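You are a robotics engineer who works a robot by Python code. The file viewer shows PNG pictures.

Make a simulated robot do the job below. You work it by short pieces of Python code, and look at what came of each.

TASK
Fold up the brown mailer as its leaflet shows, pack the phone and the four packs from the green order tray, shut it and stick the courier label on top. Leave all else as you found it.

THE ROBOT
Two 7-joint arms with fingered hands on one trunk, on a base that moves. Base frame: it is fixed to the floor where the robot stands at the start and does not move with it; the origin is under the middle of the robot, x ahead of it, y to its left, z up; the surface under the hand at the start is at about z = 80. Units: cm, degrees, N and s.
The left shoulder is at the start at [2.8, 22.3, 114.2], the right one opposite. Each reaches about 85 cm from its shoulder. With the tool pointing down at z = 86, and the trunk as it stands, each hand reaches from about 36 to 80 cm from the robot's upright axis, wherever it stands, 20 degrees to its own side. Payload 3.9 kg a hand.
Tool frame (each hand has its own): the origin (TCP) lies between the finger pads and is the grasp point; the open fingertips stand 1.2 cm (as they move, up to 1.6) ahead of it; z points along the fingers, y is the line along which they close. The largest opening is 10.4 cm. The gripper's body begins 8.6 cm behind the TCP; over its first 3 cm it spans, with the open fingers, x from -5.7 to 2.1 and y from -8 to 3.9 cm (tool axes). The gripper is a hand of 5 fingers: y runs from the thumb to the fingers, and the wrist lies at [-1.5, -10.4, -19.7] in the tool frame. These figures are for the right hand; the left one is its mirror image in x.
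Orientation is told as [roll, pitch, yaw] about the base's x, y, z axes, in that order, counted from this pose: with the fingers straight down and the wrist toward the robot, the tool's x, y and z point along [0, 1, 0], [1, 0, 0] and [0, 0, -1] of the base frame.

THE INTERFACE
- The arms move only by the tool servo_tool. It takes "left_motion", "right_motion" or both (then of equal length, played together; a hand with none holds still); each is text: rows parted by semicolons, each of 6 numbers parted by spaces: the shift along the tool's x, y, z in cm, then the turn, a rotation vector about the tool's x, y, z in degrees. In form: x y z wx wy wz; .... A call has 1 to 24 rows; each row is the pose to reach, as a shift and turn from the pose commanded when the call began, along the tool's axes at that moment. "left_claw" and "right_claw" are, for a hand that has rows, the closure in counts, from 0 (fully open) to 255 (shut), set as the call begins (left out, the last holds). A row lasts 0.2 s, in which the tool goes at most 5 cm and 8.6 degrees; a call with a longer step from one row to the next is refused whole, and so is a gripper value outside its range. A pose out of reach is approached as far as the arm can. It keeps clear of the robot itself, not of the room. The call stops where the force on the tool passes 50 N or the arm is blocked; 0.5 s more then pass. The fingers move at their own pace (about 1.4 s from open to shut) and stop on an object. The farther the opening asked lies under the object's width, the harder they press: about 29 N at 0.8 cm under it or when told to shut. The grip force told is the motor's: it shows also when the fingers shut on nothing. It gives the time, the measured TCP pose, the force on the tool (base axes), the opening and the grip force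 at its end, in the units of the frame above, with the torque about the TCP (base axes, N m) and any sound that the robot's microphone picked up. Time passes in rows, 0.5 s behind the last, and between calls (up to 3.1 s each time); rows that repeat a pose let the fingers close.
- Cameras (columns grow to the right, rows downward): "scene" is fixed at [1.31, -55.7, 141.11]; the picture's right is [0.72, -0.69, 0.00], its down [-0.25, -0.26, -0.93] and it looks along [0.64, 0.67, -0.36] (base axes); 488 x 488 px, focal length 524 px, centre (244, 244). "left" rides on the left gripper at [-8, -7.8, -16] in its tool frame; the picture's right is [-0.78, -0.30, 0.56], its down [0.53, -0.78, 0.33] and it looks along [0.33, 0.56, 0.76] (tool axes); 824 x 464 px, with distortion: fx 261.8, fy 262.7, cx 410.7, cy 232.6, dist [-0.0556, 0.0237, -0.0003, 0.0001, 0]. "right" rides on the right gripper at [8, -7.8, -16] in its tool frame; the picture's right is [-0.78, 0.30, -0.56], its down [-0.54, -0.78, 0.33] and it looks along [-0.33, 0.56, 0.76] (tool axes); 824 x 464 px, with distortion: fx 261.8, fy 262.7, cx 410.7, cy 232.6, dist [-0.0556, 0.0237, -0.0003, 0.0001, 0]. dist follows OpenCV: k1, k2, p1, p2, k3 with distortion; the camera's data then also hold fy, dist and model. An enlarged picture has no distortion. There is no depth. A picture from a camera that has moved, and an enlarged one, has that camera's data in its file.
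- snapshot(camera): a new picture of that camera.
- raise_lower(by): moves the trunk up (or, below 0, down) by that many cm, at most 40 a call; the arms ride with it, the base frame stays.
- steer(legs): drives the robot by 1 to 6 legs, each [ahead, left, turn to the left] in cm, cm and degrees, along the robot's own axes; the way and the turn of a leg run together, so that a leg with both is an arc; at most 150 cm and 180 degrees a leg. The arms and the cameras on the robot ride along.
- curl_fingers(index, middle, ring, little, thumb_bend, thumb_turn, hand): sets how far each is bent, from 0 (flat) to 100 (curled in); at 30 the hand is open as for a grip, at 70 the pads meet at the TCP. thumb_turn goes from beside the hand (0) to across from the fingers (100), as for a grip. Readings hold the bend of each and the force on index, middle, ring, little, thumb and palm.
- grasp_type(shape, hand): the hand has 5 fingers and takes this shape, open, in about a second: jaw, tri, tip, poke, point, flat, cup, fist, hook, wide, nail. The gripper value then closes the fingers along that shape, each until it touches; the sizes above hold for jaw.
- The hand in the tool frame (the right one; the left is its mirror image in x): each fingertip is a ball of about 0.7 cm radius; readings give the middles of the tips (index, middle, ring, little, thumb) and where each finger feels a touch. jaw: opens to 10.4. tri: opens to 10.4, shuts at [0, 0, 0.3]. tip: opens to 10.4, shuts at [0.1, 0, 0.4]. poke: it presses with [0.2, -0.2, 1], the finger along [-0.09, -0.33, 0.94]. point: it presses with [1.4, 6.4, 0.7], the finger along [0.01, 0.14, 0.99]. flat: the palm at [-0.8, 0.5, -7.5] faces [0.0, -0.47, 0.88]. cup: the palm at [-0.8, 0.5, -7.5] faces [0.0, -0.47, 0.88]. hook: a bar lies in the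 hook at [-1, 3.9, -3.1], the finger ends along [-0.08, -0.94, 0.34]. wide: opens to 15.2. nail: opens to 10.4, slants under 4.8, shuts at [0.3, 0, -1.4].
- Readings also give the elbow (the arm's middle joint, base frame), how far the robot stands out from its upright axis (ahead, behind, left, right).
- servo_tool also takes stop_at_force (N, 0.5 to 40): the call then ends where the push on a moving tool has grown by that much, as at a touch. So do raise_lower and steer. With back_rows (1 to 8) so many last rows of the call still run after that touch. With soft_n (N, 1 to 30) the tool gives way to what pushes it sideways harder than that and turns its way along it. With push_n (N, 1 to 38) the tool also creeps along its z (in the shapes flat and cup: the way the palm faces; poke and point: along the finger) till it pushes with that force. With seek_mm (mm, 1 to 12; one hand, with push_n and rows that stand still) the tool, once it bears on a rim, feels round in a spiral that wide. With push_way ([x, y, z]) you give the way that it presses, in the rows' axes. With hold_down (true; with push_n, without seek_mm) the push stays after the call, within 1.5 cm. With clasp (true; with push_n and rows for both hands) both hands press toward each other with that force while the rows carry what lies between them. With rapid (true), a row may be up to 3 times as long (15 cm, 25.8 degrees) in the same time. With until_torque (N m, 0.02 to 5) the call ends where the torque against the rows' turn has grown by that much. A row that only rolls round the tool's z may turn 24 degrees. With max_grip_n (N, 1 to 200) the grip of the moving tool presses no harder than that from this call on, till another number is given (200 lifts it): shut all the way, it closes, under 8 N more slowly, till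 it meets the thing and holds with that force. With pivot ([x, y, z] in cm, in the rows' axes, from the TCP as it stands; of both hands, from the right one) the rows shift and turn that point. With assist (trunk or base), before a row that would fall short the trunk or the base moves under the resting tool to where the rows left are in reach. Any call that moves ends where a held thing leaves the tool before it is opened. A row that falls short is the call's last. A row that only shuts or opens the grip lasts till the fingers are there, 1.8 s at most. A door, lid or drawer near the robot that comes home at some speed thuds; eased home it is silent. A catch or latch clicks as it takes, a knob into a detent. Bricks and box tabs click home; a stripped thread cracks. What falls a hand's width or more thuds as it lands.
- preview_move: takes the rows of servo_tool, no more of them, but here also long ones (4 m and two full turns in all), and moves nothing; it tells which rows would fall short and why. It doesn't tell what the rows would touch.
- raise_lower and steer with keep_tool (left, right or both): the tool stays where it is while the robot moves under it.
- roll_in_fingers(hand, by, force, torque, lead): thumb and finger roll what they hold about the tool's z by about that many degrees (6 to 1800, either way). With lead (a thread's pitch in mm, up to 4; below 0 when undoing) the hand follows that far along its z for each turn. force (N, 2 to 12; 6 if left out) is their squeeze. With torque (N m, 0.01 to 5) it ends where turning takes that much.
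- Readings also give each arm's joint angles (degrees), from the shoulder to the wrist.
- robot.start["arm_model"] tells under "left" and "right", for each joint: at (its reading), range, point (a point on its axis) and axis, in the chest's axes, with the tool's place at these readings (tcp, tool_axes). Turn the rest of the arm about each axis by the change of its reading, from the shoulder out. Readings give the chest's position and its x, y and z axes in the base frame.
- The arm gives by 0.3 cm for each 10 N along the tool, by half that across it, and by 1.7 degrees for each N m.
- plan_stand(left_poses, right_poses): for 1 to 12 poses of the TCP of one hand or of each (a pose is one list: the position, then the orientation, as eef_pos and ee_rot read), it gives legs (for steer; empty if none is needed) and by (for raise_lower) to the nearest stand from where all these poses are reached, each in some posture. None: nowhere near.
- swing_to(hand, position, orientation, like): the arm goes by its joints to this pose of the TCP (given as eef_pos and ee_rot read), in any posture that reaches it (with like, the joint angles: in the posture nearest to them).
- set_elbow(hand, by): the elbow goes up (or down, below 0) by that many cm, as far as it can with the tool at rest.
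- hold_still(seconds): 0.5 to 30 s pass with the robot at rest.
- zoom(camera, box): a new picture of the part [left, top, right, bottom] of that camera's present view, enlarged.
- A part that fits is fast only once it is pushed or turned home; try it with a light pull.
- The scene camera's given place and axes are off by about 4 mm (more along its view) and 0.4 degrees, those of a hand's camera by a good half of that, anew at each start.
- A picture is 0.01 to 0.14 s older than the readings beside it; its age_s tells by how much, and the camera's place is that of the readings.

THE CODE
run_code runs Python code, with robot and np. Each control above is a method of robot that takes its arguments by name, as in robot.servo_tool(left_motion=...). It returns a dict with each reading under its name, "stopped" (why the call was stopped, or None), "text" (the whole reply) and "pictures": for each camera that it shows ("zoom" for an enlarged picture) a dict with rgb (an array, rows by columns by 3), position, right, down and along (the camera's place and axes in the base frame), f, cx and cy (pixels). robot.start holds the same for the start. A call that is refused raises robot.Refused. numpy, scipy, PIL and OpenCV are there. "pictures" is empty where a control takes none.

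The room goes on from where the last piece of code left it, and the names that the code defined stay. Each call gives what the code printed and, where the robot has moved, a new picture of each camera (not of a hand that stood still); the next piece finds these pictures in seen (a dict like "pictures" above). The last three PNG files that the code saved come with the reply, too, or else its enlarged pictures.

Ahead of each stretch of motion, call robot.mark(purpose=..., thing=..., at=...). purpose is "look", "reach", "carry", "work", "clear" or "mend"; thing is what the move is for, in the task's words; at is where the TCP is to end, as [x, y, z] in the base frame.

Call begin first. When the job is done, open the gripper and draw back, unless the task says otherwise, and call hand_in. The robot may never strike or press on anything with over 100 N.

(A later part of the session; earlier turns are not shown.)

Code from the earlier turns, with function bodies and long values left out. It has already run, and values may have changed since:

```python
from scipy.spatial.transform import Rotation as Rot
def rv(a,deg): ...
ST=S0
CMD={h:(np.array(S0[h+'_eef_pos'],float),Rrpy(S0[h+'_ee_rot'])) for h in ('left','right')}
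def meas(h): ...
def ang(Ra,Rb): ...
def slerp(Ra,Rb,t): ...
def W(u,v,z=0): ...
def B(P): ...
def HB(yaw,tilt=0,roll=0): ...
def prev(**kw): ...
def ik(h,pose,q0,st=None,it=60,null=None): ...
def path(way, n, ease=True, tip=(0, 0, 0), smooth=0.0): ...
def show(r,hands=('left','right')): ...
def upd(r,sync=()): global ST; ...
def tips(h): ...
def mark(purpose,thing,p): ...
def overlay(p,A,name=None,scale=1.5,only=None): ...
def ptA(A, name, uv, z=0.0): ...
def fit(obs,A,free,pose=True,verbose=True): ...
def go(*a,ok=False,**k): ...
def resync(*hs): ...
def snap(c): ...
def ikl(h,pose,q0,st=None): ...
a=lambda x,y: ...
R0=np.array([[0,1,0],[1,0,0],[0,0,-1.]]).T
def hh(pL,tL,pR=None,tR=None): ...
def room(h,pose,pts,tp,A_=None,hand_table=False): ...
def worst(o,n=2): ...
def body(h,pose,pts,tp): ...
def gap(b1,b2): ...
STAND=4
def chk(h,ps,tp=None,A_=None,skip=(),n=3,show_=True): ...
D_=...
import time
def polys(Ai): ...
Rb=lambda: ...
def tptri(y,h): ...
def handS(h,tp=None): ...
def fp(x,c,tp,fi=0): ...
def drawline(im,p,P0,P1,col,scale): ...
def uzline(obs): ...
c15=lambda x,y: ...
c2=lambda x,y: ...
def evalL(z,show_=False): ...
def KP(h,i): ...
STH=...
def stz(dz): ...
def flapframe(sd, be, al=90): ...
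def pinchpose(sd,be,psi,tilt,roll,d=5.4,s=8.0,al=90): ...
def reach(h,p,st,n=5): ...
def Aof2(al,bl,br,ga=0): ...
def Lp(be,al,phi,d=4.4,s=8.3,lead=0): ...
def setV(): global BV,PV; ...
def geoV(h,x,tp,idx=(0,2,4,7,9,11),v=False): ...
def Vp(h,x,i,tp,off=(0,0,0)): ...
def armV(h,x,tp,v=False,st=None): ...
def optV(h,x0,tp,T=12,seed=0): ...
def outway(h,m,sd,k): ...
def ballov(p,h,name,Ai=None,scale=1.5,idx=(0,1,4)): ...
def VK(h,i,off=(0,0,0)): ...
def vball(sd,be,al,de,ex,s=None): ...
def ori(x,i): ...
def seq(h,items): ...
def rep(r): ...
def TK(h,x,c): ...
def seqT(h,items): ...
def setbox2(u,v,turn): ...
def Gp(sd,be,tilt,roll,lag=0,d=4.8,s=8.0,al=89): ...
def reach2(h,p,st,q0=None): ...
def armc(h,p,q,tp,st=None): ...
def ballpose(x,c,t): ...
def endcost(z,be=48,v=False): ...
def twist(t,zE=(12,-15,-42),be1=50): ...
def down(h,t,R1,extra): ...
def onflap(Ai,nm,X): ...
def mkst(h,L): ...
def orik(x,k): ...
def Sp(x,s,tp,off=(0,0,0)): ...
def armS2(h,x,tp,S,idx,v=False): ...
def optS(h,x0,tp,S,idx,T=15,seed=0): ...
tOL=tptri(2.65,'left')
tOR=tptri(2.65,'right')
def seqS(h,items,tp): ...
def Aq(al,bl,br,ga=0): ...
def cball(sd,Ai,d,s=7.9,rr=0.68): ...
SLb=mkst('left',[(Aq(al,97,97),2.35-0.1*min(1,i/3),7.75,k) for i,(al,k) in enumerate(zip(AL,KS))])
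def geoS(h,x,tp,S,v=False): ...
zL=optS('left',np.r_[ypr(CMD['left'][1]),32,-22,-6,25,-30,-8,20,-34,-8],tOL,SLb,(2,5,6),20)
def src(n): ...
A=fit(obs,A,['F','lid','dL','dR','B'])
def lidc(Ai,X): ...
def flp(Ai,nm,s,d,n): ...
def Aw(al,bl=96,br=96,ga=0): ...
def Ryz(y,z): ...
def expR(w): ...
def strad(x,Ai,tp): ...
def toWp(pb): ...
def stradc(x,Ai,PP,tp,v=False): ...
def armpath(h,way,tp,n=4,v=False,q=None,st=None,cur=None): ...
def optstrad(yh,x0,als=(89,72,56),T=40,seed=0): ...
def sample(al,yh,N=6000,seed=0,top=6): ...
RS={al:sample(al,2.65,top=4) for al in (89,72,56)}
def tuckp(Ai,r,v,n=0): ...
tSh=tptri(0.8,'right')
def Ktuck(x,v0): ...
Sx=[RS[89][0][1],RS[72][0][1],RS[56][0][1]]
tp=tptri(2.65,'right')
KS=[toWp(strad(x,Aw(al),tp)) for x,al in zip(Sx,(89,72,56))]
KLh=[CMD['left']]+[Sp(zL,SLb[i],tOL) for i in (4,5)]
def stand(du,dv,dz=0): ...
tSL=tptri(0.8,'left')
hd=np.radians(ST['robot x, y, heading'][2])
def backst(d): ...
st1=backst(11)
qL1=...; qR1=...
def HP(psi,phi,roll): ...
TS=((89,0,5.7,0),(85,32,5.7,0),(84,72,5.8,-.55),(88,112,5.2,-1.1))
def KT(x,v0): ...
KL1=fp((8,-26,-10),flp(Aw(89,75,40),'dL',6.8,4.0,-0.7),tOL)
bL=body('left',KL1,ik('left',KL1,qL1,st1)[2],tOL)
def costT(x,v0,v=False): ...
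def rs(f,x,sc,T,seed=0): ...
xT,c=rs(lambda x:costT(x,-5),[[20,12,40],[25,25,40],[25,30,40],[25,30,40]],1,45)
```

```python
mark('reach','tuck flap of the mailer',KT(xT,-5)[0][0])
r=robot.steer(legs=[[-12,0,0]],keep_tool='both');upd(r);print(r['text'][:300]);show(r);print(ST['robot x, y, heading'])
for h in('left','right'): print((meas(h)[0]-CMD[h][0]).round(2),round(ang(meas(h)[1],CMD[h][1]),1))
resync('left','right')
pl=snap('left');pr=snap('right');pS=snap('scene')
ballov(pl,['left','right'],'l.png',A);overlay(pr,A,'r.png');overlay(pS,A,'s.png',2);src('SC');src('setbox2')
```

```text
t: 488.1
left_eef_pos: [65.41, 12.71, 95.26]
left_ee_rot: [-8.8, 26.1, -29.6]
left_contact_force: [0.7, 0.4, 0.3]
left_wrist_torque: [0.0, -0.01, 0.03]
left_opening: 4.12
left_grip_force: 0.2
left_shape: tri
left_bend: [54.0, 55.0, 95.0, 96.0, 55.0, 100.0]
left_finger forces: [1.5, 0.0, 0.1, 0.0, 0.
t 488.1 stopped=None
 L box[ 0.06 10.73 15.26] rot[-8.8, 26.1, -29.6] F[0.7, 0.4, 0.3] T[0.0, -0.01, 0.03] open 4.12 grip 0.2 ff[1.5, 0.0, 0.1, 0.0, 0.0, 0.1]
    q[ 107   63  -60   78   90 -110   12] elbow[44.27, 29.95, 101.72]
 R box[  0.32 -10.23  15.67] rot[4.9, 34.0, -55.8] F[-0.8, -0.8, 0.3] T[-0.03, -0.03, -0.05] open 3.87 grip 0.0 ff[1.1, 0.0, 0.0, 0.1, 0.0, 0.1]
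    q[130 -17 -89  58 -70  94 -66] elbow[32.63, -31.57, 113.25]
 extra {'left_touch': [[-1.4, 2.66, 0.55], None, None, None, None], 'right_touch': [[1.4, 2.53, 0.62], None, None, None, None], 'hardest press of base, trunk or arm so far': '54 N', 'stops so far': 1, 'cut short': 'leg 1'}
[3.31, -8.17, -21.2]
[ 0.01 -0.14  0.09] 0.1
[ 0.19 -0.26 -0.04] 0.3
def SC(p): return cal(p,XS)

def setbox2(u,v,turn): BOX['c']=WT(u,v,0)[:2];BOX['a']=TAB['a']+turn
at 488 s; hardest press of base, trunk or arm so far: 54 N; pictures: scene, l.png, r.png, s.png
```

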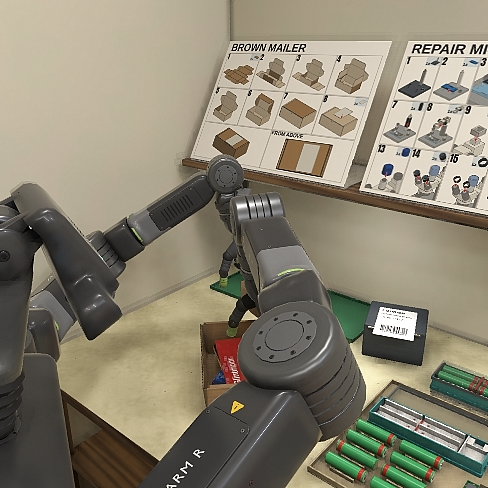

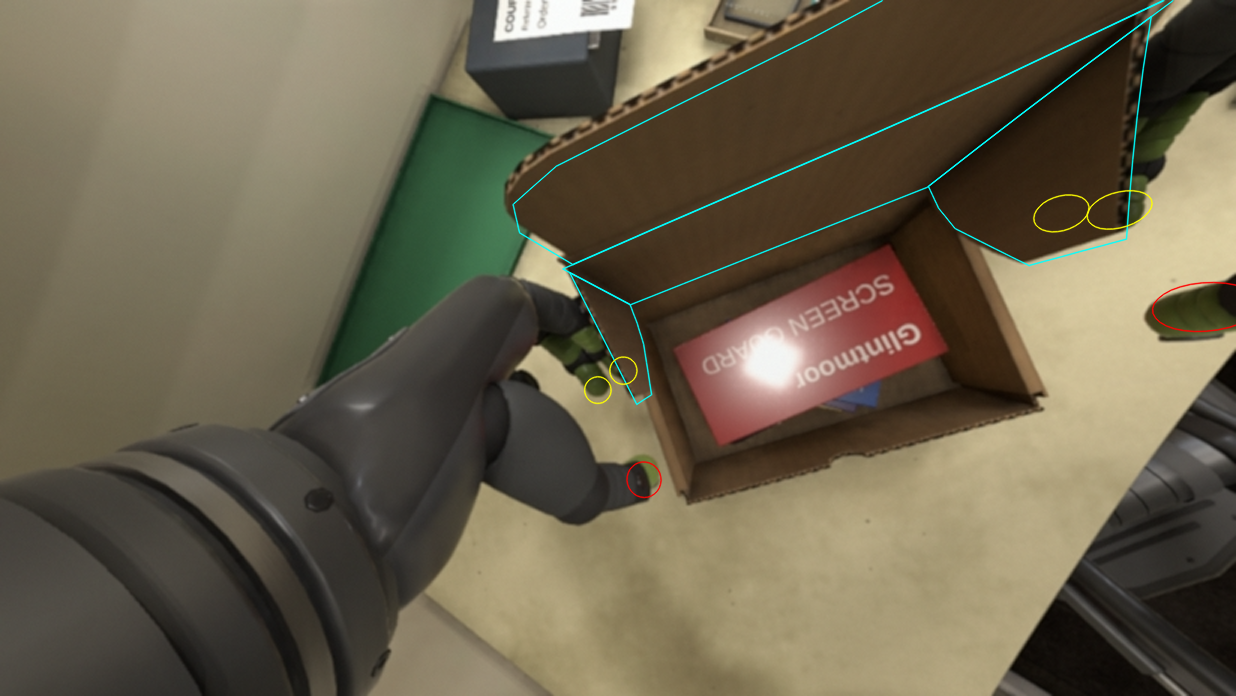

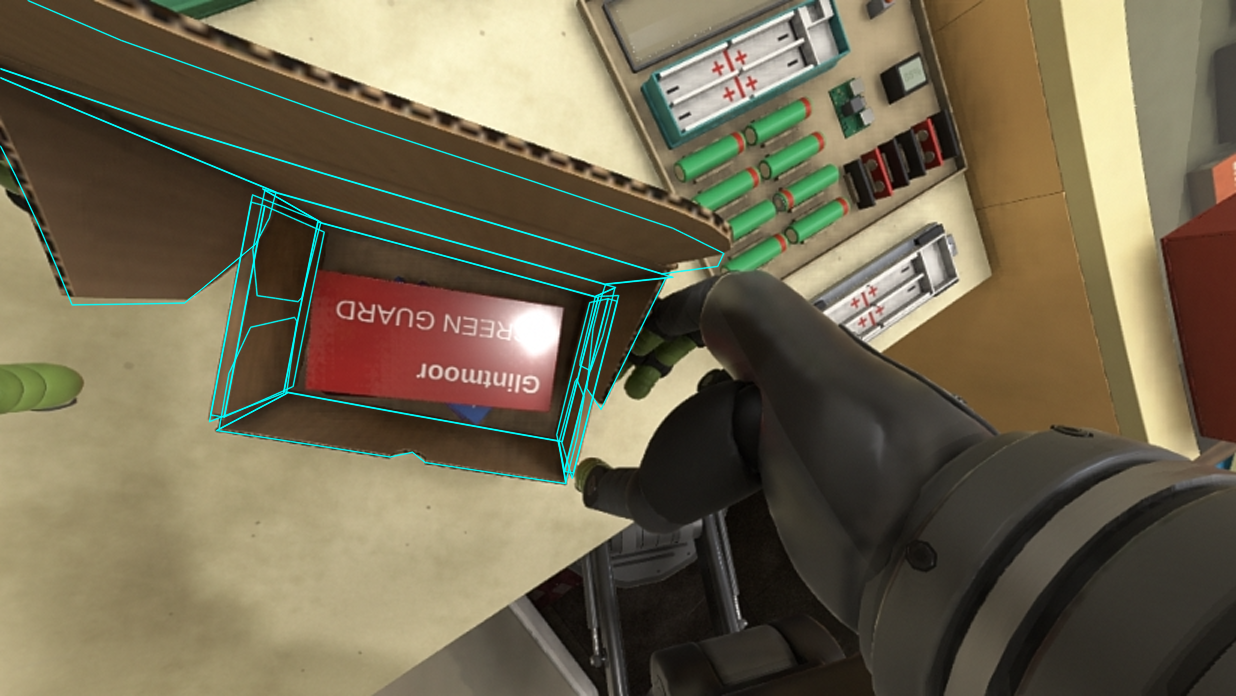

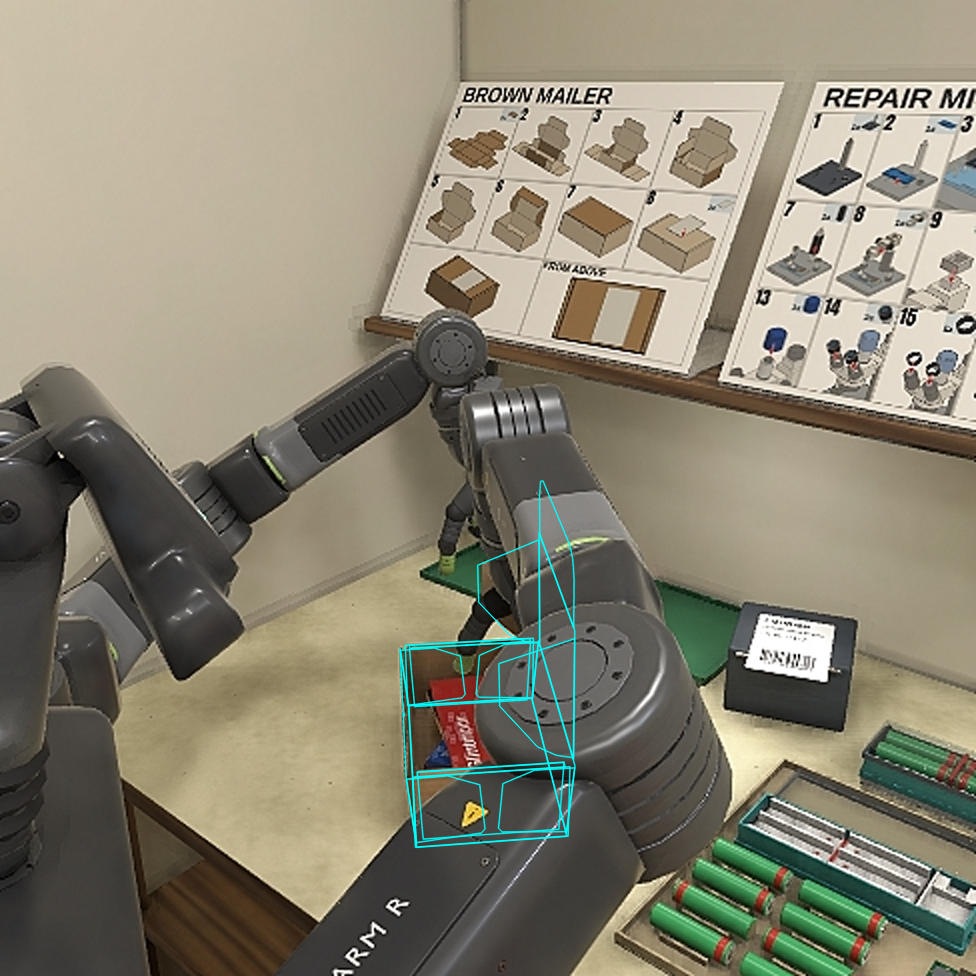

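```python
print(r['text'][-700:])
A['lid']=4.3
ballov(pl,['left','right'],'l.png',A);overlay(pr,A,'r.png')
st1=ST;qL1=np.array(ST['left_joint angles'],float);qR1=np.array(ST['right_joint angles'],float)
TS=((90.4,0,5.7,0),(85,32,5.7,0),(84,72,5.8,-.55),(88,112,5.2,-1.1))
bL=body('left',KL1,ik('left',KL1,qL1,st1)[2],tOL)
xT,c=rs(lambda x:costT(x,-5.5),xT,1,40);print(xT.round(),c);costT(xT,-5.5,True)
print(prev(right=KT(xT,-5.5)))
```

```text
[55.0, 55.0, 95.0, 96.0, 54.0, 100.0]
right_finger forces: [1.1, 0.0, 0.0, 0.1, 0.0, 0.1]
right_fingertips: [[0.94, 2.62, 0.4], [-0.95, 2.66, 0.46], [-2.43, -0.7, -5.55], [-3.63, -0.83, -6.13], [-0.01, -2.76, 0.26]]
right_touch: [[1.4, 2.53, 0.62], -, -, -, -]
right_joint angles: [129.8, -17.2, -89.2, 58.2, -69.5, 94.1, -65.9]
right_elbow: [32.63, -31.57, 113.25]
trunk travel left (down, up): [-13.1, 26.1]
robot x, y, heading: [3.31, -8.17, -21.2]
stands out: [58.2, 43.7, 57.9, 28.9]
chest position: [7.36, -9.8, 100.78]
chest axes: [[0.904, -0.3529, -0.2413], [0.363, 0.9318, -0.0029], [0.2258, -0.085, 0.9705]]
hardest press of base, trunk or arm so far: 54 N
stops so far: 1
cut short: leg 1
[[ 4. 12. 41.]
 [11. 33. 58.]
 [18. 31. 59.]
 [12. 32. 56.]] 6.795642556586306
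      q [ 144   -7  -99   86 -111   63  -49] e0.0 m15 chest 5.9 bin/upper 16.9 el [  1. -50.  41.]
      q [ 143   -5 -105  106 -151   63  -23] e0.0 m13 chest 3.8 bin/upper 16.3 el [  2. -51.  40.]
      q [ 141   -4 -106  108 -152   58  -24] e0.0 m11 chest 3.8 bin/upper 16.1 el [  2. -51.  39.]
      q [ 139   -9 -108  108 -154   67  -20] e0.0 m10 chest 3.9 bin/upper 16.4 el [  2. -49.  38.]
      gap ('cam', 'index', 13.5)
      gap ('cam', 'index', 12.9)
      gap ('cam', 'indexM', 14.7)
      gap ('upper', 'cam', 14.0)
every row is in reach
right fingertips at the last pose, as now bent (base frame): [[58.3, -0.8, 100.4], [58.4, -2.2, 99.2], [52.3, -5.5, 99.8], [51.9, -6.6, 99.4], [54.2, 0.3, 97.1]]
at 488 s; hardest press of base, trunk or arm so far: 54 N; pictures: scene, l.png, r.png
```

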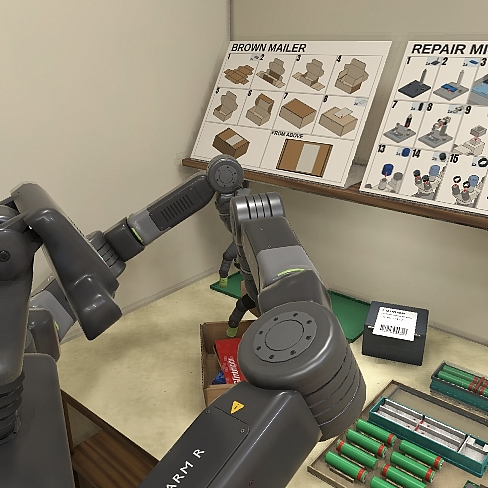

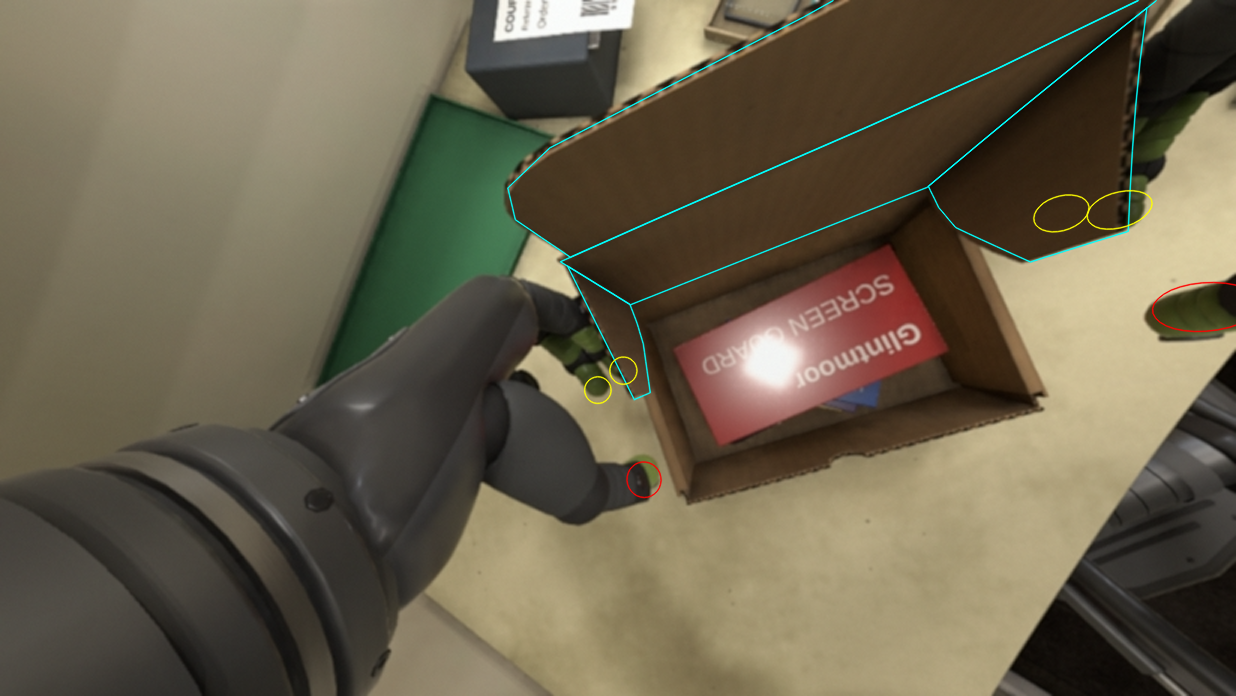

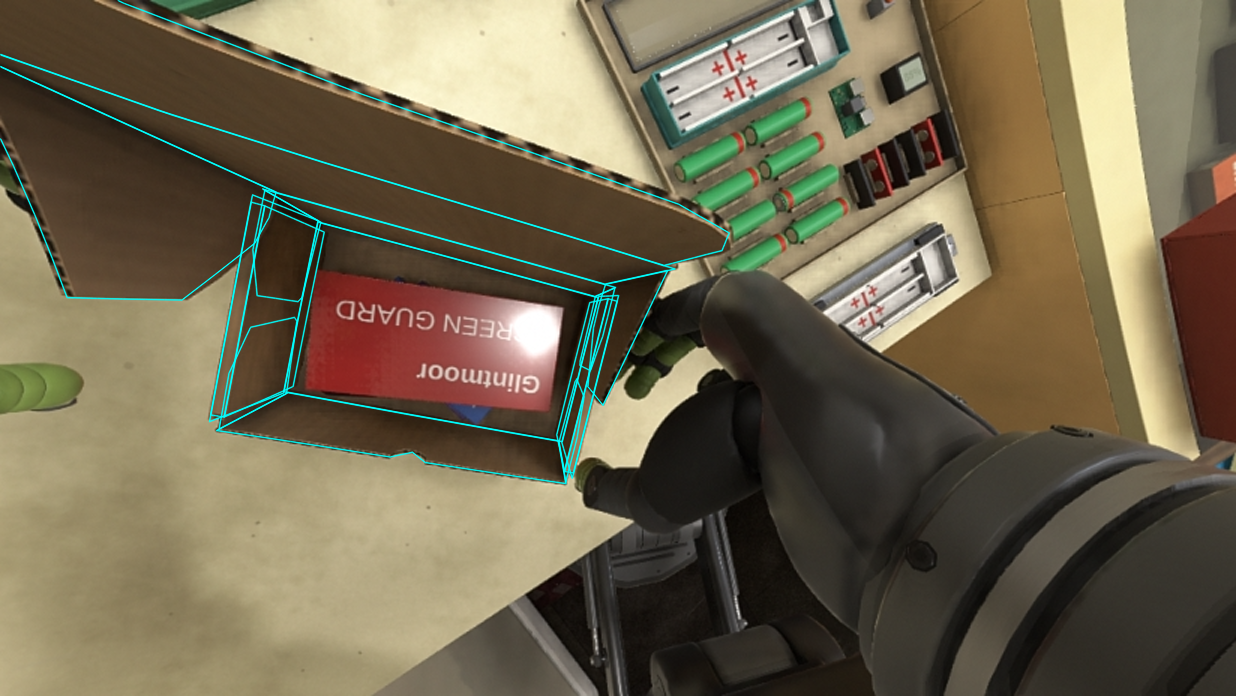

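```python
def tuckK(al,ga,r,n,x,v0=-6.0,dz=0,du=0):
    R=HP(*x);return (W(*(tuckp(Aw(al,75,40,ga),r,v0,n)+[du,0,dz]))-R@[0,0,0.25],R)
for ro in (35,45,52):
  for ph in (33,42):
    K=[tuckK(90.4,0,5.4,0,(5,12,ro)),tuckK(85,40,5.4,0,(8,ph,ro)),tuckK(84,75,5.6,-.4,(12,ph,ro)),tuckK(88,112,5.2,-1.1,(12,ph-3,ro))]
    print(ro,ph,prev(right=K).split('\n')[0][:200]);armpath('right',K,tSh,v=True)
# left: poses for the wait and for the lowering
AL0=[Aw(85,76,40,g) for g in (20,50,80,112)]
def clr(h,pose,Ais,tp,ex={}):
    nm,P,r=handS(h,tp);nm=np.array(nm);X=B(pose[0]+P@pose[1].T);mn={}
    for Ai in Ais:
        for k,Q in (Ai if 'lid' in Ai and not np.isscalar(Ai['lid']) else polys(Ai)).items():
            d=Q.d(X)-r-0.13
            for n_,e in ex.get(k,{}).items(): d=d+(nm==n_)*e
            j=d.argmin();kk=k+'/'+nm[j];mn[kk]=min(mn.get(kk,9),d[j])
    return mn
for x in ((12,-26,-8),(5,-26,-10),(0,-26,-12),(5,-26,-16)):
    K=fp(x,flp(Aw(89,76,40),'dL',7.0,3.8,-0.7),tOL);print(x,worst(clr('left',K,AL0,tOL),5),armc('left',K,ST['left_joint angles'],tOL)[1:])
```

```text
35 33 every row is in reach
      q [ 144   -9  -98   83 -107   66  -57] e0.0 m14 chest 5.8 bin/upper 17.1 el [  0. -49.  41.]
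      q [ 153  -16 -103   95 -122   72  -43] e0.0 m7 chest -0.5 bin/upper 18.6 el [ -5. -47.  43.]
      q [ 152  -17 -104   98 -124   72  -42] e0.0 m6 chest -1.2 bin/upper 18.6 el [ -5. -46.  43.]
      q [ 149  -16 -106   98 -125   70  -40] e0.0 m6 chest 0.8 bin/upper 18.4 el [ -3. -46.  41.]
35 42 every row is in reach
      q [ 144   -9  -98   83 -107   66  -57] e0.0 m14 chest 5.8 bin/upper 17.1 el [  0. -49.  41.]
      q [ 155  -19 -106   97 -128   76  -39] e0.0 m4 chest -0.9 bin/upper 18.9 el [ -6. -46.  43.]
      q [ 155  -20 -106  100 -129   75  -39] e0.0 m2 chest -1.7 bin/upper 19.0 el [ -7. -45.  43.]
      q [ 152  -20 -109  100 -130   73  -37] e0.0 m3 chest 0.1 bin/upper 18.8 el [ -5. -45.  42.]
45 33 every row is in reach
      q [ 143   -4  -99   90 -117   60  -44] e0.0 m18 chest 6.3 bin/upper 16.3 el [  2. -51.  40.]
      q [ 149  -12 -104  102 -134   70  -32] e0.0 m11 chest 0.7 bin/upper 18.1 el [ -2. -48.  42.]
      q [ 148  -13 -105  104 -135   69  -31] e0.0 m10 chest 0.2 bin/upper 18.1 el [ -2. -48.  42.]
      q [ 145  -12 -107  104 -137   67  -29] e0.0 m10 chest 2.1 bin/upper 17.6 el [ -1. -48.  40.]
45 42 every row is in reach
      q [ 143   -4  -99   90 -117   60  -44] e0.0 m18 chest 6.3 bin/upper 16.3 el [  2. -51.  40.]
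      q [ 151  -14 -107  103 -140   74  -30] e0.0 m8 chest 0.5 bin/upper 18.4 el [ -4. -47.  43.]
      q [ 150  -16 -108  106 -141   73  -30] e0.0 m7 chest -0.2 bin/upper 18.4 el [ -4. -47.  42.]
      q [ 147  -15 -110  105 -143   72  -28] e0.0 m7 chest 1.6 bin/upper 18.2 el [ -2. -46.  41.]
52 33 every row is in reach
      q [ 141   -2 -100   95 -125   57  -34] e0.0 m21 chest 6.9 bin/upper 15.7 el [  3. -53.  39.]
      q [ 146   -9 -105  105 -143   69  -25] e0.0 m14 chest 1.8 bin/upper 17.3 el [ -0. -49.  41.]
      q [ 145  -10 -106  108 -145   68  -25] e0.0 m13 chest 1.3 bin/upper 17.3 el [ -0. -49.  41.]
      q [ 142   -9 -108  107 -147   66  -23] e0.0 m13 chest 3.2 bin/upper 16.8 el [  1. -49.  39.]
52 42 every row is in reach
      q [ 141   -2 -100   95 -125   57  -34] e0.0 m21 chest 6.9 bin/upper 15.7 el [  3. -53.  39.]
      q [ 147  -11 -108  106 -149   73  -25] e0.0 m11 chest 1.7 bin/upper 17.8 el [ -1. -48.  41.]
      q [ 147  -13 -109  109 -150   72  -24] e0.0 m10 chest 1.1 bin/upper 17.8 el [ -1. -48.  41.]
      q [ 143  -12 -111  108 -152   71  -22] e0.0 m10 chest 2.9 table/wrist 17.2 el [ -0. -47.  39.]
(12, -26, -8) dL/index -0.1 lid/indexM 1.4 tuck/indexP 2.4 SL/index 5.9 B/index 7.0 (array([ 107.64341942,   61.04867376,  -60.82343353,   73.13298065,
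         88.67858536, -109.68125936,    8.84709265]), 'e0.0 m5 shelf/wrist 5.8')
(5, -26, -10) dL/index -0.1 lid/indexM 1.2 tuck/indexP 2.2 SL/index 5.9 B/index 7.0 (array([ 107.67306337,   59.70397009,  -60.5831415 ,   69.1112621 ,
         90.5181852 , -110.52425895,    0.6414708 ]), 'e0.0 m4 shelf/wrist 4.5')
(0, -26, -12) dL/index -0.1 lid/indexM 1.0 tuck/indexP 2.1 SL/middle 5.9 B/middle 6.9 (array([ 107.79203631,   58.34642477,  -60.46877704,   65.32541649,
         91.93588201, -111.6157945 ,   -5.45571878]), 'e0.0 m3 shelf/wrist 3.3')
(5, -26, -16) dL/index -0.1 lid/indexM 1.4 tuck/indexP 2.6 SL/middle 5.8 B/middle 6.8 (array([ 106.82085081,   59.35564146,  -59.60854277,   64.27775787,
         94.4290318 , -110.75452406,   -1.06589759]), 'e0.0 m4 shelf/wrist 3.0')
at 488 s; hardest press of base, trunk or arm so far: 54 N; pictures: scene
```

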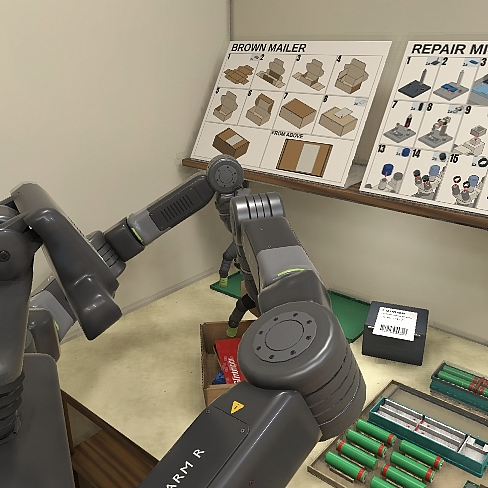

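```python
xP=(5,12,45);KP0=tuckK(90.4,0,5.4,0,xP);R1=KP0[1];Rc=CMD['right'][1]
KL1=fp((12,-26,-8),flp(Aw(90.4,77,40),'dL',6.8,3.9,-0.7),tOL)
def ipose(c,R,t): return (W(*c)-R@t,R)
way=[CMD['right'],ipose((2.6,-12.2,17.6),slerp(Rc,R1,.2),tOR[0]),ipose((7.0,-13.3,24.0),slerp(Rc,R1,.65),tOR[0]),(KP0[0]-R1@[0,0,3.5],R1),KP0]
PR=path(way,15,smooth=0.7,tip=tOR[0]);PL=path([CMD['left'],KL1],5)+[KL1]*10
print(chk('right',PR,tOR),chk('left',PL,tOL))
for i,p in enumerate(PR):
    print(i,B(p[0]+p[1]@tOR[0]).round(1),B(p[0]+p[1]@tOR[4]).round(1),worst(clr('right',p,[Aw(90.4,80,b_) for b_ in (40,60,80)],tOR),3),hh(PL[i],tOL,p,tOR))
print(B(CMD['left'][0]).round(1),B(KL1[0]).round(1))
```

```text
chk right l [ 140   -4  -97   90 -119   63  -45] e0.0 sw -122 el [ 29 -38 119] btray/middleM 14.8 bin/upper 15.1 btray2/middleP 15.7
  chk right m [ 140   -4  -96   90 -119   63  -45] e0.0 sw -122 el [ 29 -38 119] btray/middleM 14.8 bin/upper 15.0 btray2/middleP 15.7
  chk left l [ 125   63  -88   73  100 -101    8] e0.0 sw 78 el [ 44  31 106] shelf/wrist 5.7 lwall/elbow 5.8 table/elbow 15.2
  chk left m [ 108   61  -61   73   89 -110    9] e0.0 sw 63 el [ 45  29 102] shelf/wrist 5.7 lwall/elbow 6.3 table/elbow 14.4
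(np.True_, np.float64(14.754881257456699)) (np.True_, np.float64(5.747535531913827))
0 [  2.5 -10.5  14.7] [ -2.  -10.1  17.6] dR/indexP -1.0 dR/index -1.0 dR/middle -0.8 ('cam', 'cam', 6.7)
1 [  2.6 -11.1  15.8] [ -2.1 -10.9  18.4] dR/middle -0.9 dR/middleM -0.9 dR/index -0.4 ('cam', 'cam', 8.1)
2 [  2.7 -11.7  16.9] [ -2.1 -11.6  19.4] dR/index -0.8 dR/middleM -0.7 lid/indexP 2.7 ('cam', 'cam', 10.0)
3 [  3.1 -12.2  18.2] [ -1.9 -12.3  20.3] dR/index -0.1 dR/middle 0.0 lid/indexM 3.1 ('cam', 'cam', 12.0)
4 [  3.8 -12.5  19.4] [ -1.3 -12.8  21.1] dR/middle 0.8 dR/index 1.0 lid/indexM 3.1 ('cam', 'cam', 13.9)
5 [  4.7 -12.7  20.6] [ -0.5 -13.2  22. ] dR/middle 1.9 dR/index 2.2 lid/index 3.0 ('cam', 'cam', 15.6)
6 [  5.6 -12.9  21.9] [  0.3 -13.6  22.8] tuck/index 3.0 dR/middle 3.1 lid/index 3.3 ('cam', 'cam', 17.4)
7 [  6.4 -13.   23.2] [  1.1 -13.8  23.7] tuck/index 2.8 lid/index 3.9 dR/middle 4.2 ('cam', 'cam', 18.9)
8 [  7.2 -12.5  24.4] [  1.9 -13.4  24.5] tuck/index 2.3 lid/index 4.6 dR/middle 5.0 ('cam', 'index', 19.2)
9 [  7.8 -11.3  25.6] [  2.5 -12.3  25.2] tuck/index 1.6 lid/middle 4.8 dR/middle 5.4 ('cam', 'index', 17.8)
10 [ 8.3 -9.9 26.7] [  3.1 -11.   25.8] tuck/index 1.2 lid/middle 5.3 dR/middle 6.0 ('cam', 'index', 16.4)
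11 [ 8.8 -8.6 27.5] [ 3.7 -9.8 26.2] tuck/middle 1.5 lid/middle 6.0 dR/middle 6.7 ('cam', 'index', 15.1)
12 [ 9.2 -7.3 27.4] [ 4.1 -8.5 25.9] tuck/index 1.5 lid/thumb 5.9 dR/thumb 6.7 ('cam', 'index', 14.2)
13 [ 9.4 -6.2 27.1] [ 4.4 -7.3 25.5] tuck/index 1.6 lid/thumb 5.5 dR/thumb 6.6 ('cam', 'index', 13.6)
14 [ 9.6 -5.1 26. ] [ 4.5 -6.2 24.5] tuck/ringM 1.2 lid/thumb 4.5 dR/thumb 6.0 ('cam', 'index', 13.4)
[ 0.1 10.7 15.3] [ 1.  11.9 15.5]
at 488 s; hardest press of base, trunk or arm so far: 54 N; pictures: scene
```

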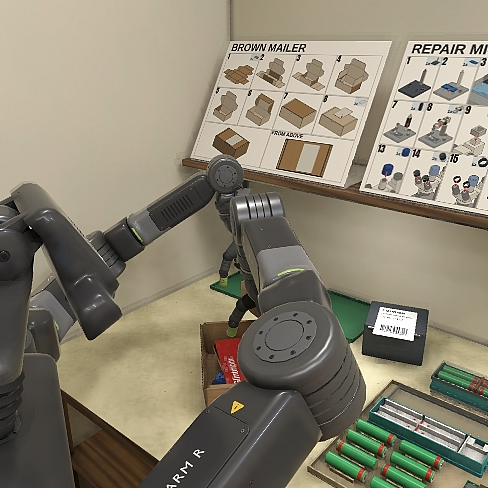

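```python
KP0=tuckK(90.4,0,5.4,0,xP,du=0.5)
way=[CMD['right'],ipose((2.6,-12.2,17.6),slerp(Rc,R1,.2),tOR[0]),ipose((7.4,-13.3,24.0),slerp(Rc,R1,.65),tOR[0]),(KP0[0]-R1@[0,0,3.5],R1),KP0]
PR=path(way,15,smooth=0.7,tip=tOR[0])
mark('reach','tuck flap of the mailer',KP0[0])
r=go(left=PL,right=PR,ok=True);rep(r)
pl=snap('left');pr=snap('right');pS=snap('scene')
A1={**A,'dL':77,'dR':40,'lid':2.5}
ballov(pl,['left','right'],'l.png',A1);ballov(pr,['left','right'],'r.png',A1);overlay(pS,A1,'s.png',2);
```

```text
[left off [ 0.24 -0.18 -0.12] 0.1 deg]
  [right off [-0.09  0.25  0.1 ] 0.3 deg]
t 491.7 stopped=None
 L box[ 1.35 11.88 15.35] rot[-9.0, 25.7, -30.3] F[0.9, 1.5, -1.5] T[0.05, -0.01, 0.06] open 3.98 grip 0.0 ff[1.1, 0.1, 0.0, 0.0, 0.1, 0.1]
    q[ 107   61  -60   73   89 -110    9] elbow[44.97, 28.94, 101.69]
 R box[ 7.41 -6.04 25.3 ] rot[44.2, -11.8, -33.5] F[0.3, 0.2, -0.7] T[0.01, 0.02, -0.01] open 3.96 grip 0.1 ff[0.0, 0.0, 0.0, 0.0, 0.1, 0.0]
    q[ 137   -4  -94   90 -121   66  -47] elbow[29.92, -38.17, 117.7]
 extra {'left_touch': [[-1.4, 2.55, 0.58], None, None, None, None], "left joints allow a turn about the tool's z of": [50.0, -100.0], "right joints allow a turn about the tool's z of": [50.0, -160.0], 'hardest press of base, trunk or arm so far': '54 N', 'stops so far': 1}
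[[-0.89, 2.78, 0.45], [0.93, 2.63, 0.42], [2.53, -0.72, -5.53], [3.57, -0.83, -6.13], [0.02, -2.87, 0.29]] [[0.94, 2.62, 0.4], [-0.95, 2.66, 0.46], [-2.43, -0.7, -5.55], [-3.63, -0.83, -6.13], [-0.01, -2.76, 0.26]]
[[ 3.83 11.28 13.87]
 [-1.33 11.47 16.33]] [[ 9.81 -4.87 26.2 ]
 [ 4.74 -6.09 24.55]] [[-1.4, 2.55, 0.58], None, None, None, None] None
mean F box [-0.23  1.73 -1.5 ] [ 0.11  0.34 -0.7 ]
at 492 s; hardest press of base, trunk or arm so far: 54 N; pictures: scene, right, left, l.png, r.png, s.png
```

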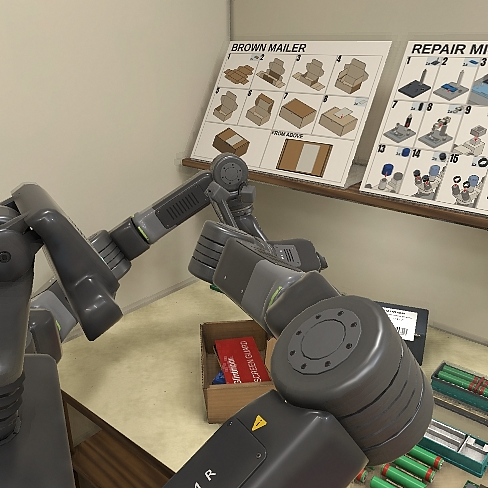

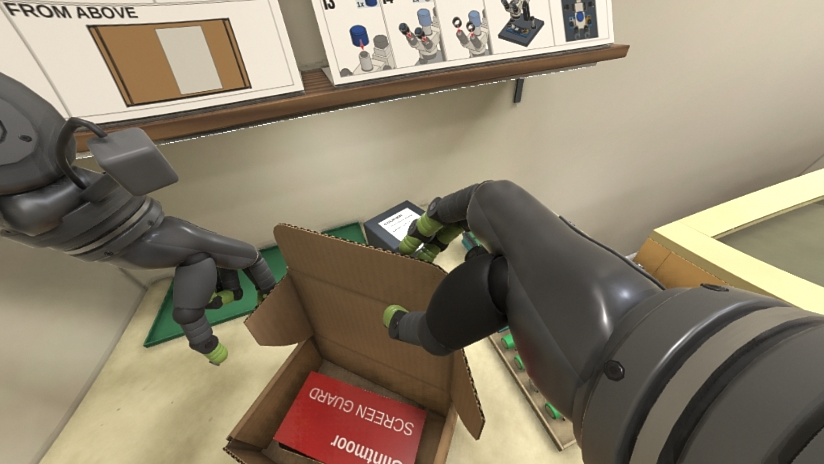

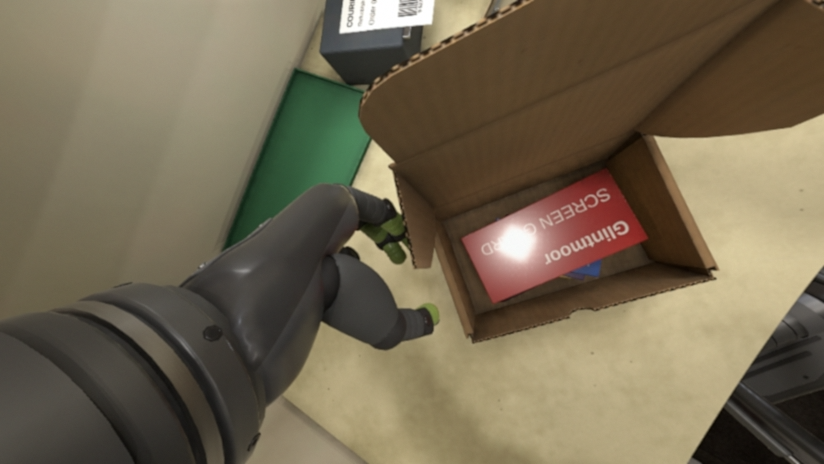

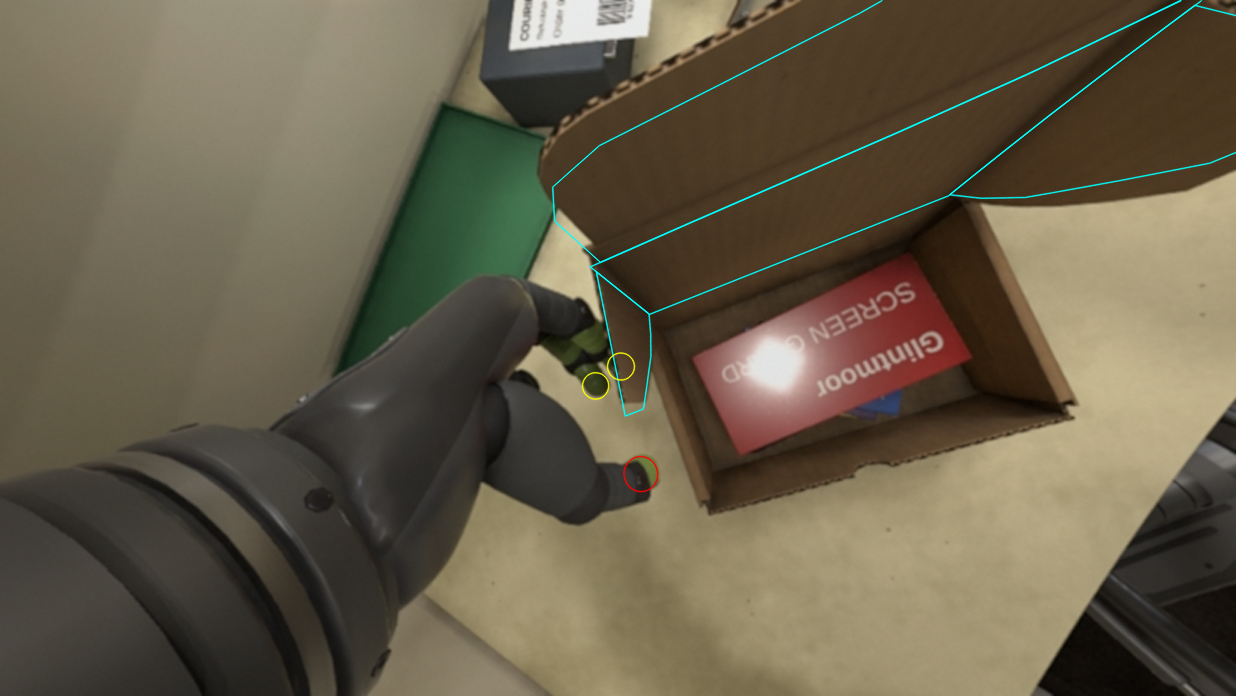

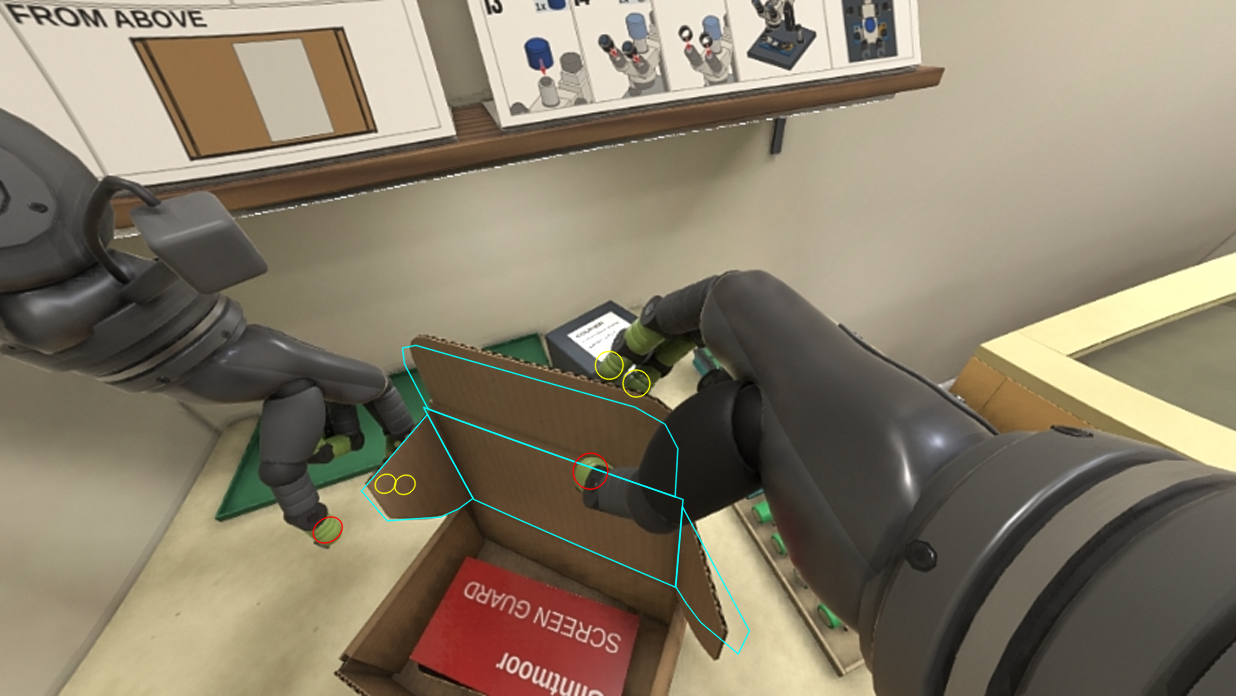

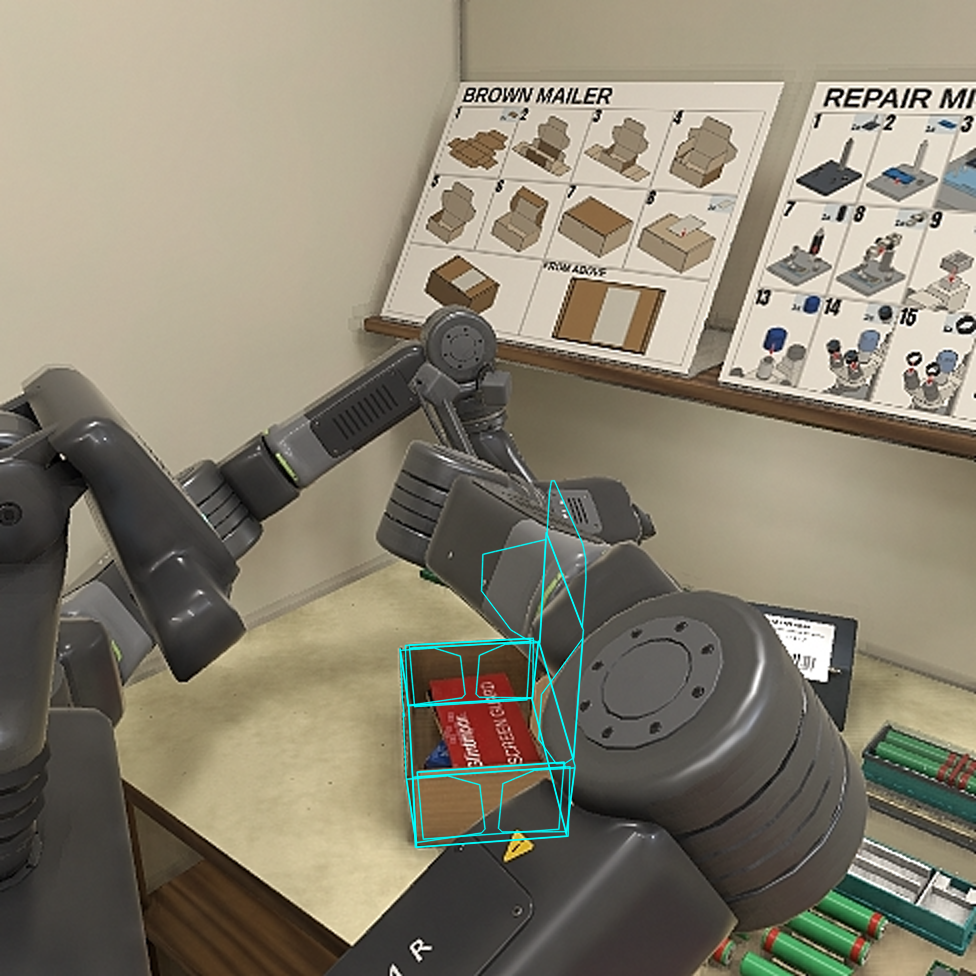

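```python
obs=[(pl,'F',(-13.45,10.5),a(709,513)),(pl,'F',(-13.45,-10.5),a(1072,417)),(pl,'lid',(25.9,9.72),a(585,249)),(pl,'dL',(23,15.85),a(620,402)),(pl,'dR',(18.95,-15.85),a(1187,189)),
(pr,'F',(-13.45,10.5),a(336,674)),(pr,'dL',(23,15.85),a(367,486)),(pr,'dL',(18.95,15.85),a(392,519)),(pr,'dR',(23,-15.85),a(727,637)),(pr,'dR',(18.95,-15.85),a(717,658)),(pr,'tuck',(32.3,7.1),a(431,338))]
A=fit(obs,{**A1,'dR':50,'lid':0},['F','lid','dL','dR'])
ballov(pl,['left','right'],'l.png',A);ballov(pr,['left','right'],'r.png',A)
def ontuck(Ai,X):
    O=tuckp(Ai,0,0);er=tuckp(Ai,1,0)-O;n=tuckp(Ai,0,0,1)-O;return np.array([[(x-O)@er,x[1],(x-O)@n] for x in X]).round(2)
print(ontuck(A,B(tips('right'))),onflap(A,'dL',B(tips('left'))[:1]),tuckp(A,5.4,-6))
```

```text
box at [ 7.01 -9.27] turn -43.8 {'F': np.float64(83.0), 'lid': np.float64(0.3), 'dL': np.float64(78.8), 'dR': np.float64(54.3)} res [0.22 0.22 0.15 0.28 0.04 0.25 0.15 0.24 0.27 0.07 0.27]
[[  6.72  -4.76  -1.19]
 [  5.44  -6.04  -1.72]
 [  7.68 -11.62   1.94]
 [  7.25 -12.89   1.84]
 [  4.68  -6.     3.73]] [[ 6.31  4.09 -0.88]] [ 8.4232279  -6.         24.97147865]
at 492 s; hardest press of base, trunk or arm so far: 54 N; pictures: l.png, r.png
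```

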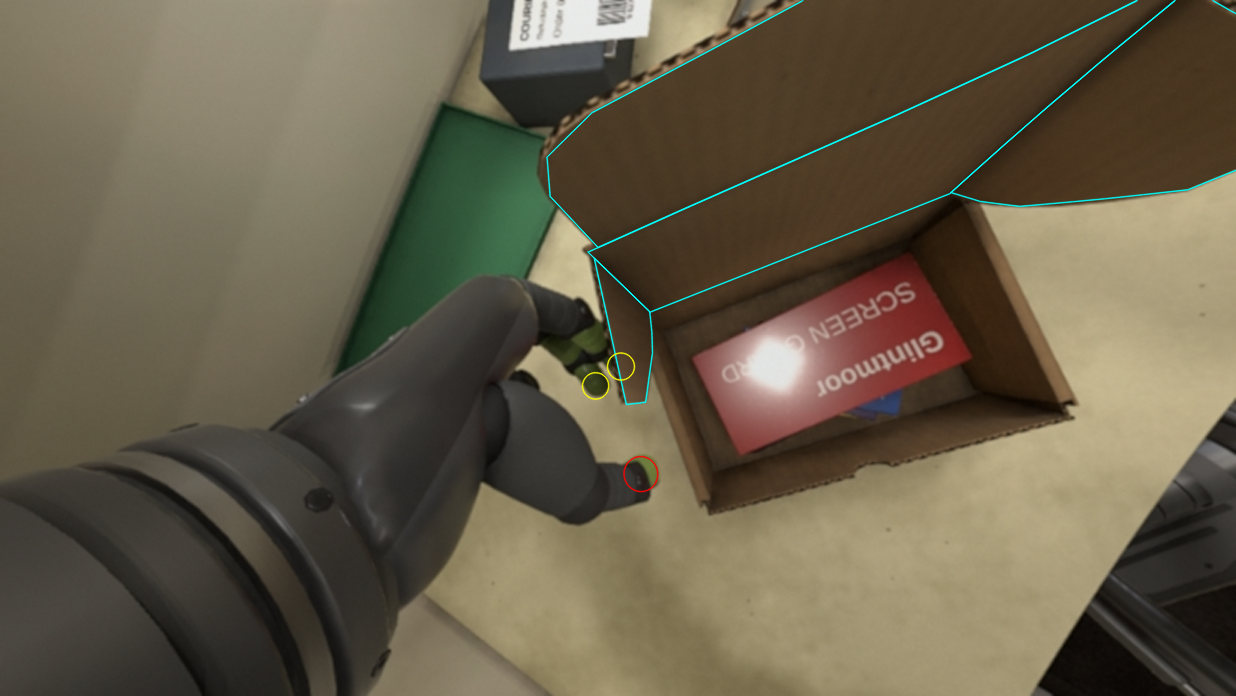

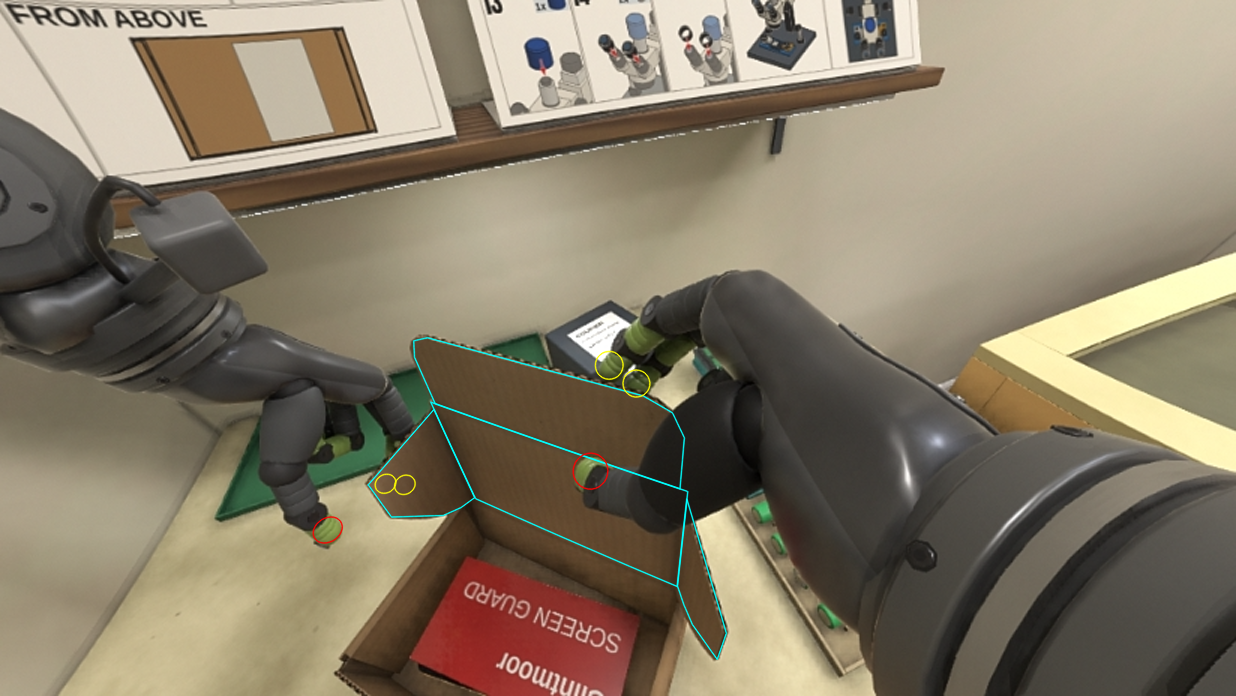

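```python
r0=5.0
K0=tuckK(91,0,r0,0,(5,12,45))
items=[(K0,1),(K0,3),(tuckK(87,5,r0,0,(6,17,45),dz=-.15),2),(tuckK(86,15,r0,0,(6,24,45),dz=-.45),3),(tuckK(85.5,27,r0,0,(7,31,45),dz=-.45),3),(tuckK(85,42,r0,0,(8,36,45),dz=-.2),3)]
PR=seqS('right',items,np.array([[0,0,0.25]]));print(chk('right',PR,tSh));print([B(k[0]).round(2).tolist() for k,n in items])
mark('work','tuck flap of the mailer',PR[-1][0])
r=go(right=PR,right_claw=255,max_grip_n=20,ok=True);rep(r)
pl=snap('left');pr=snap('right');pS=snap('scene')
A1=Aw(85,A['dL'],A['dR'],42)
ballov(pl,['left','right'],'l.png',A1);ballov(pr,['left','right'],'r.png',A1);overlay(pS,A1,'s.png',2);
```

```text
chk right l [ 142  -11 -100  103 -141   77  -37] e0.0 sw -129 el [ 29 -34 119] bin/upper 15.4 counter/upper 20.2 shelf/middleP 20.4
  chk right m [ 143  -11 -101  103 -140   76  -36] e0.0 sw -131 el [ 29 -33 120] bin/upper 15.4 counter/upper 20.2 shelf/middleP 20.4
(np.True_, np.float64(15.402734572751193))
[[7.31, -6.18, 24.8], [7.31, -6.18, 24.8], [5.66, -6.18, 24.58], [4.49, -6.18, 24.04], [3.36, -6.18, 23.57], [2.17, -6.18, 22.95]]
  [right off [-0.03  0.17 -0.02] 0.4 deg]
t 495.4 stopped=None
 R box[ 2.04 -6.06 22.93] rot[39.7, -35.6, -28.9] F[0.5, -1.3, 5.6] T[0.02, -0.03, -0.06] open 1.06 grip 20.8 ff[8.8, 6.2, 0.0, 0.0, 13.2, 0.1]
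    q[ 133  -10  -94  103 -146   83  -45] elbow[30.93, -35.32, 115.15]
 extra {'left_touch': [[-1.24, 2.52, 0.85], None, None, None, None], 'right_touch': [[1.06, 1.4, 0.27], [-0.72, 0.69, 0.21], None, None, [-0.01, 0.72, 0.04]], "right joints allow a turn about the tool's z of": [40.0, -40.0], 'hardest press of base, trunk or arm so far': '54 N', 'stops so far': 1}
[[-0.91, 2.94, 0.47], [0.93, 2.63, 0.42], [2.53, -0.72, -5.53], [3.57, -0.83, -6.13], [0.02, -2.87, 0.29]] [[0.78, 1.78, 0.28], [-0.89, 1.13, 0.2], [-2.52, -0.59, -6.43], [-3.66, -0.68, -6.87], [0.21, 0.32, -0.09]]
[[ 3.83 11.33 13.8 ]
 [-1.48 11.53 16.34]] [[ 3.17 -5.08 24.2 ]
 [ 2.16 -5.93 23.28]] [[-1.24, 2.52, 0.85], None, None, None, None] [[1.06, 1.4, 0.27], [-0.72, 0.69, 0.21], None, None, [-0.01, 0.72, 0.04]]
mean F box [0.33 0.39 0.  ] [ 1.2 -0.7  5.6]
at 495 s; hardest press of base, trunk or arm so far: 54 N; pictures: scene, right, l.png, r.png, s.png
```

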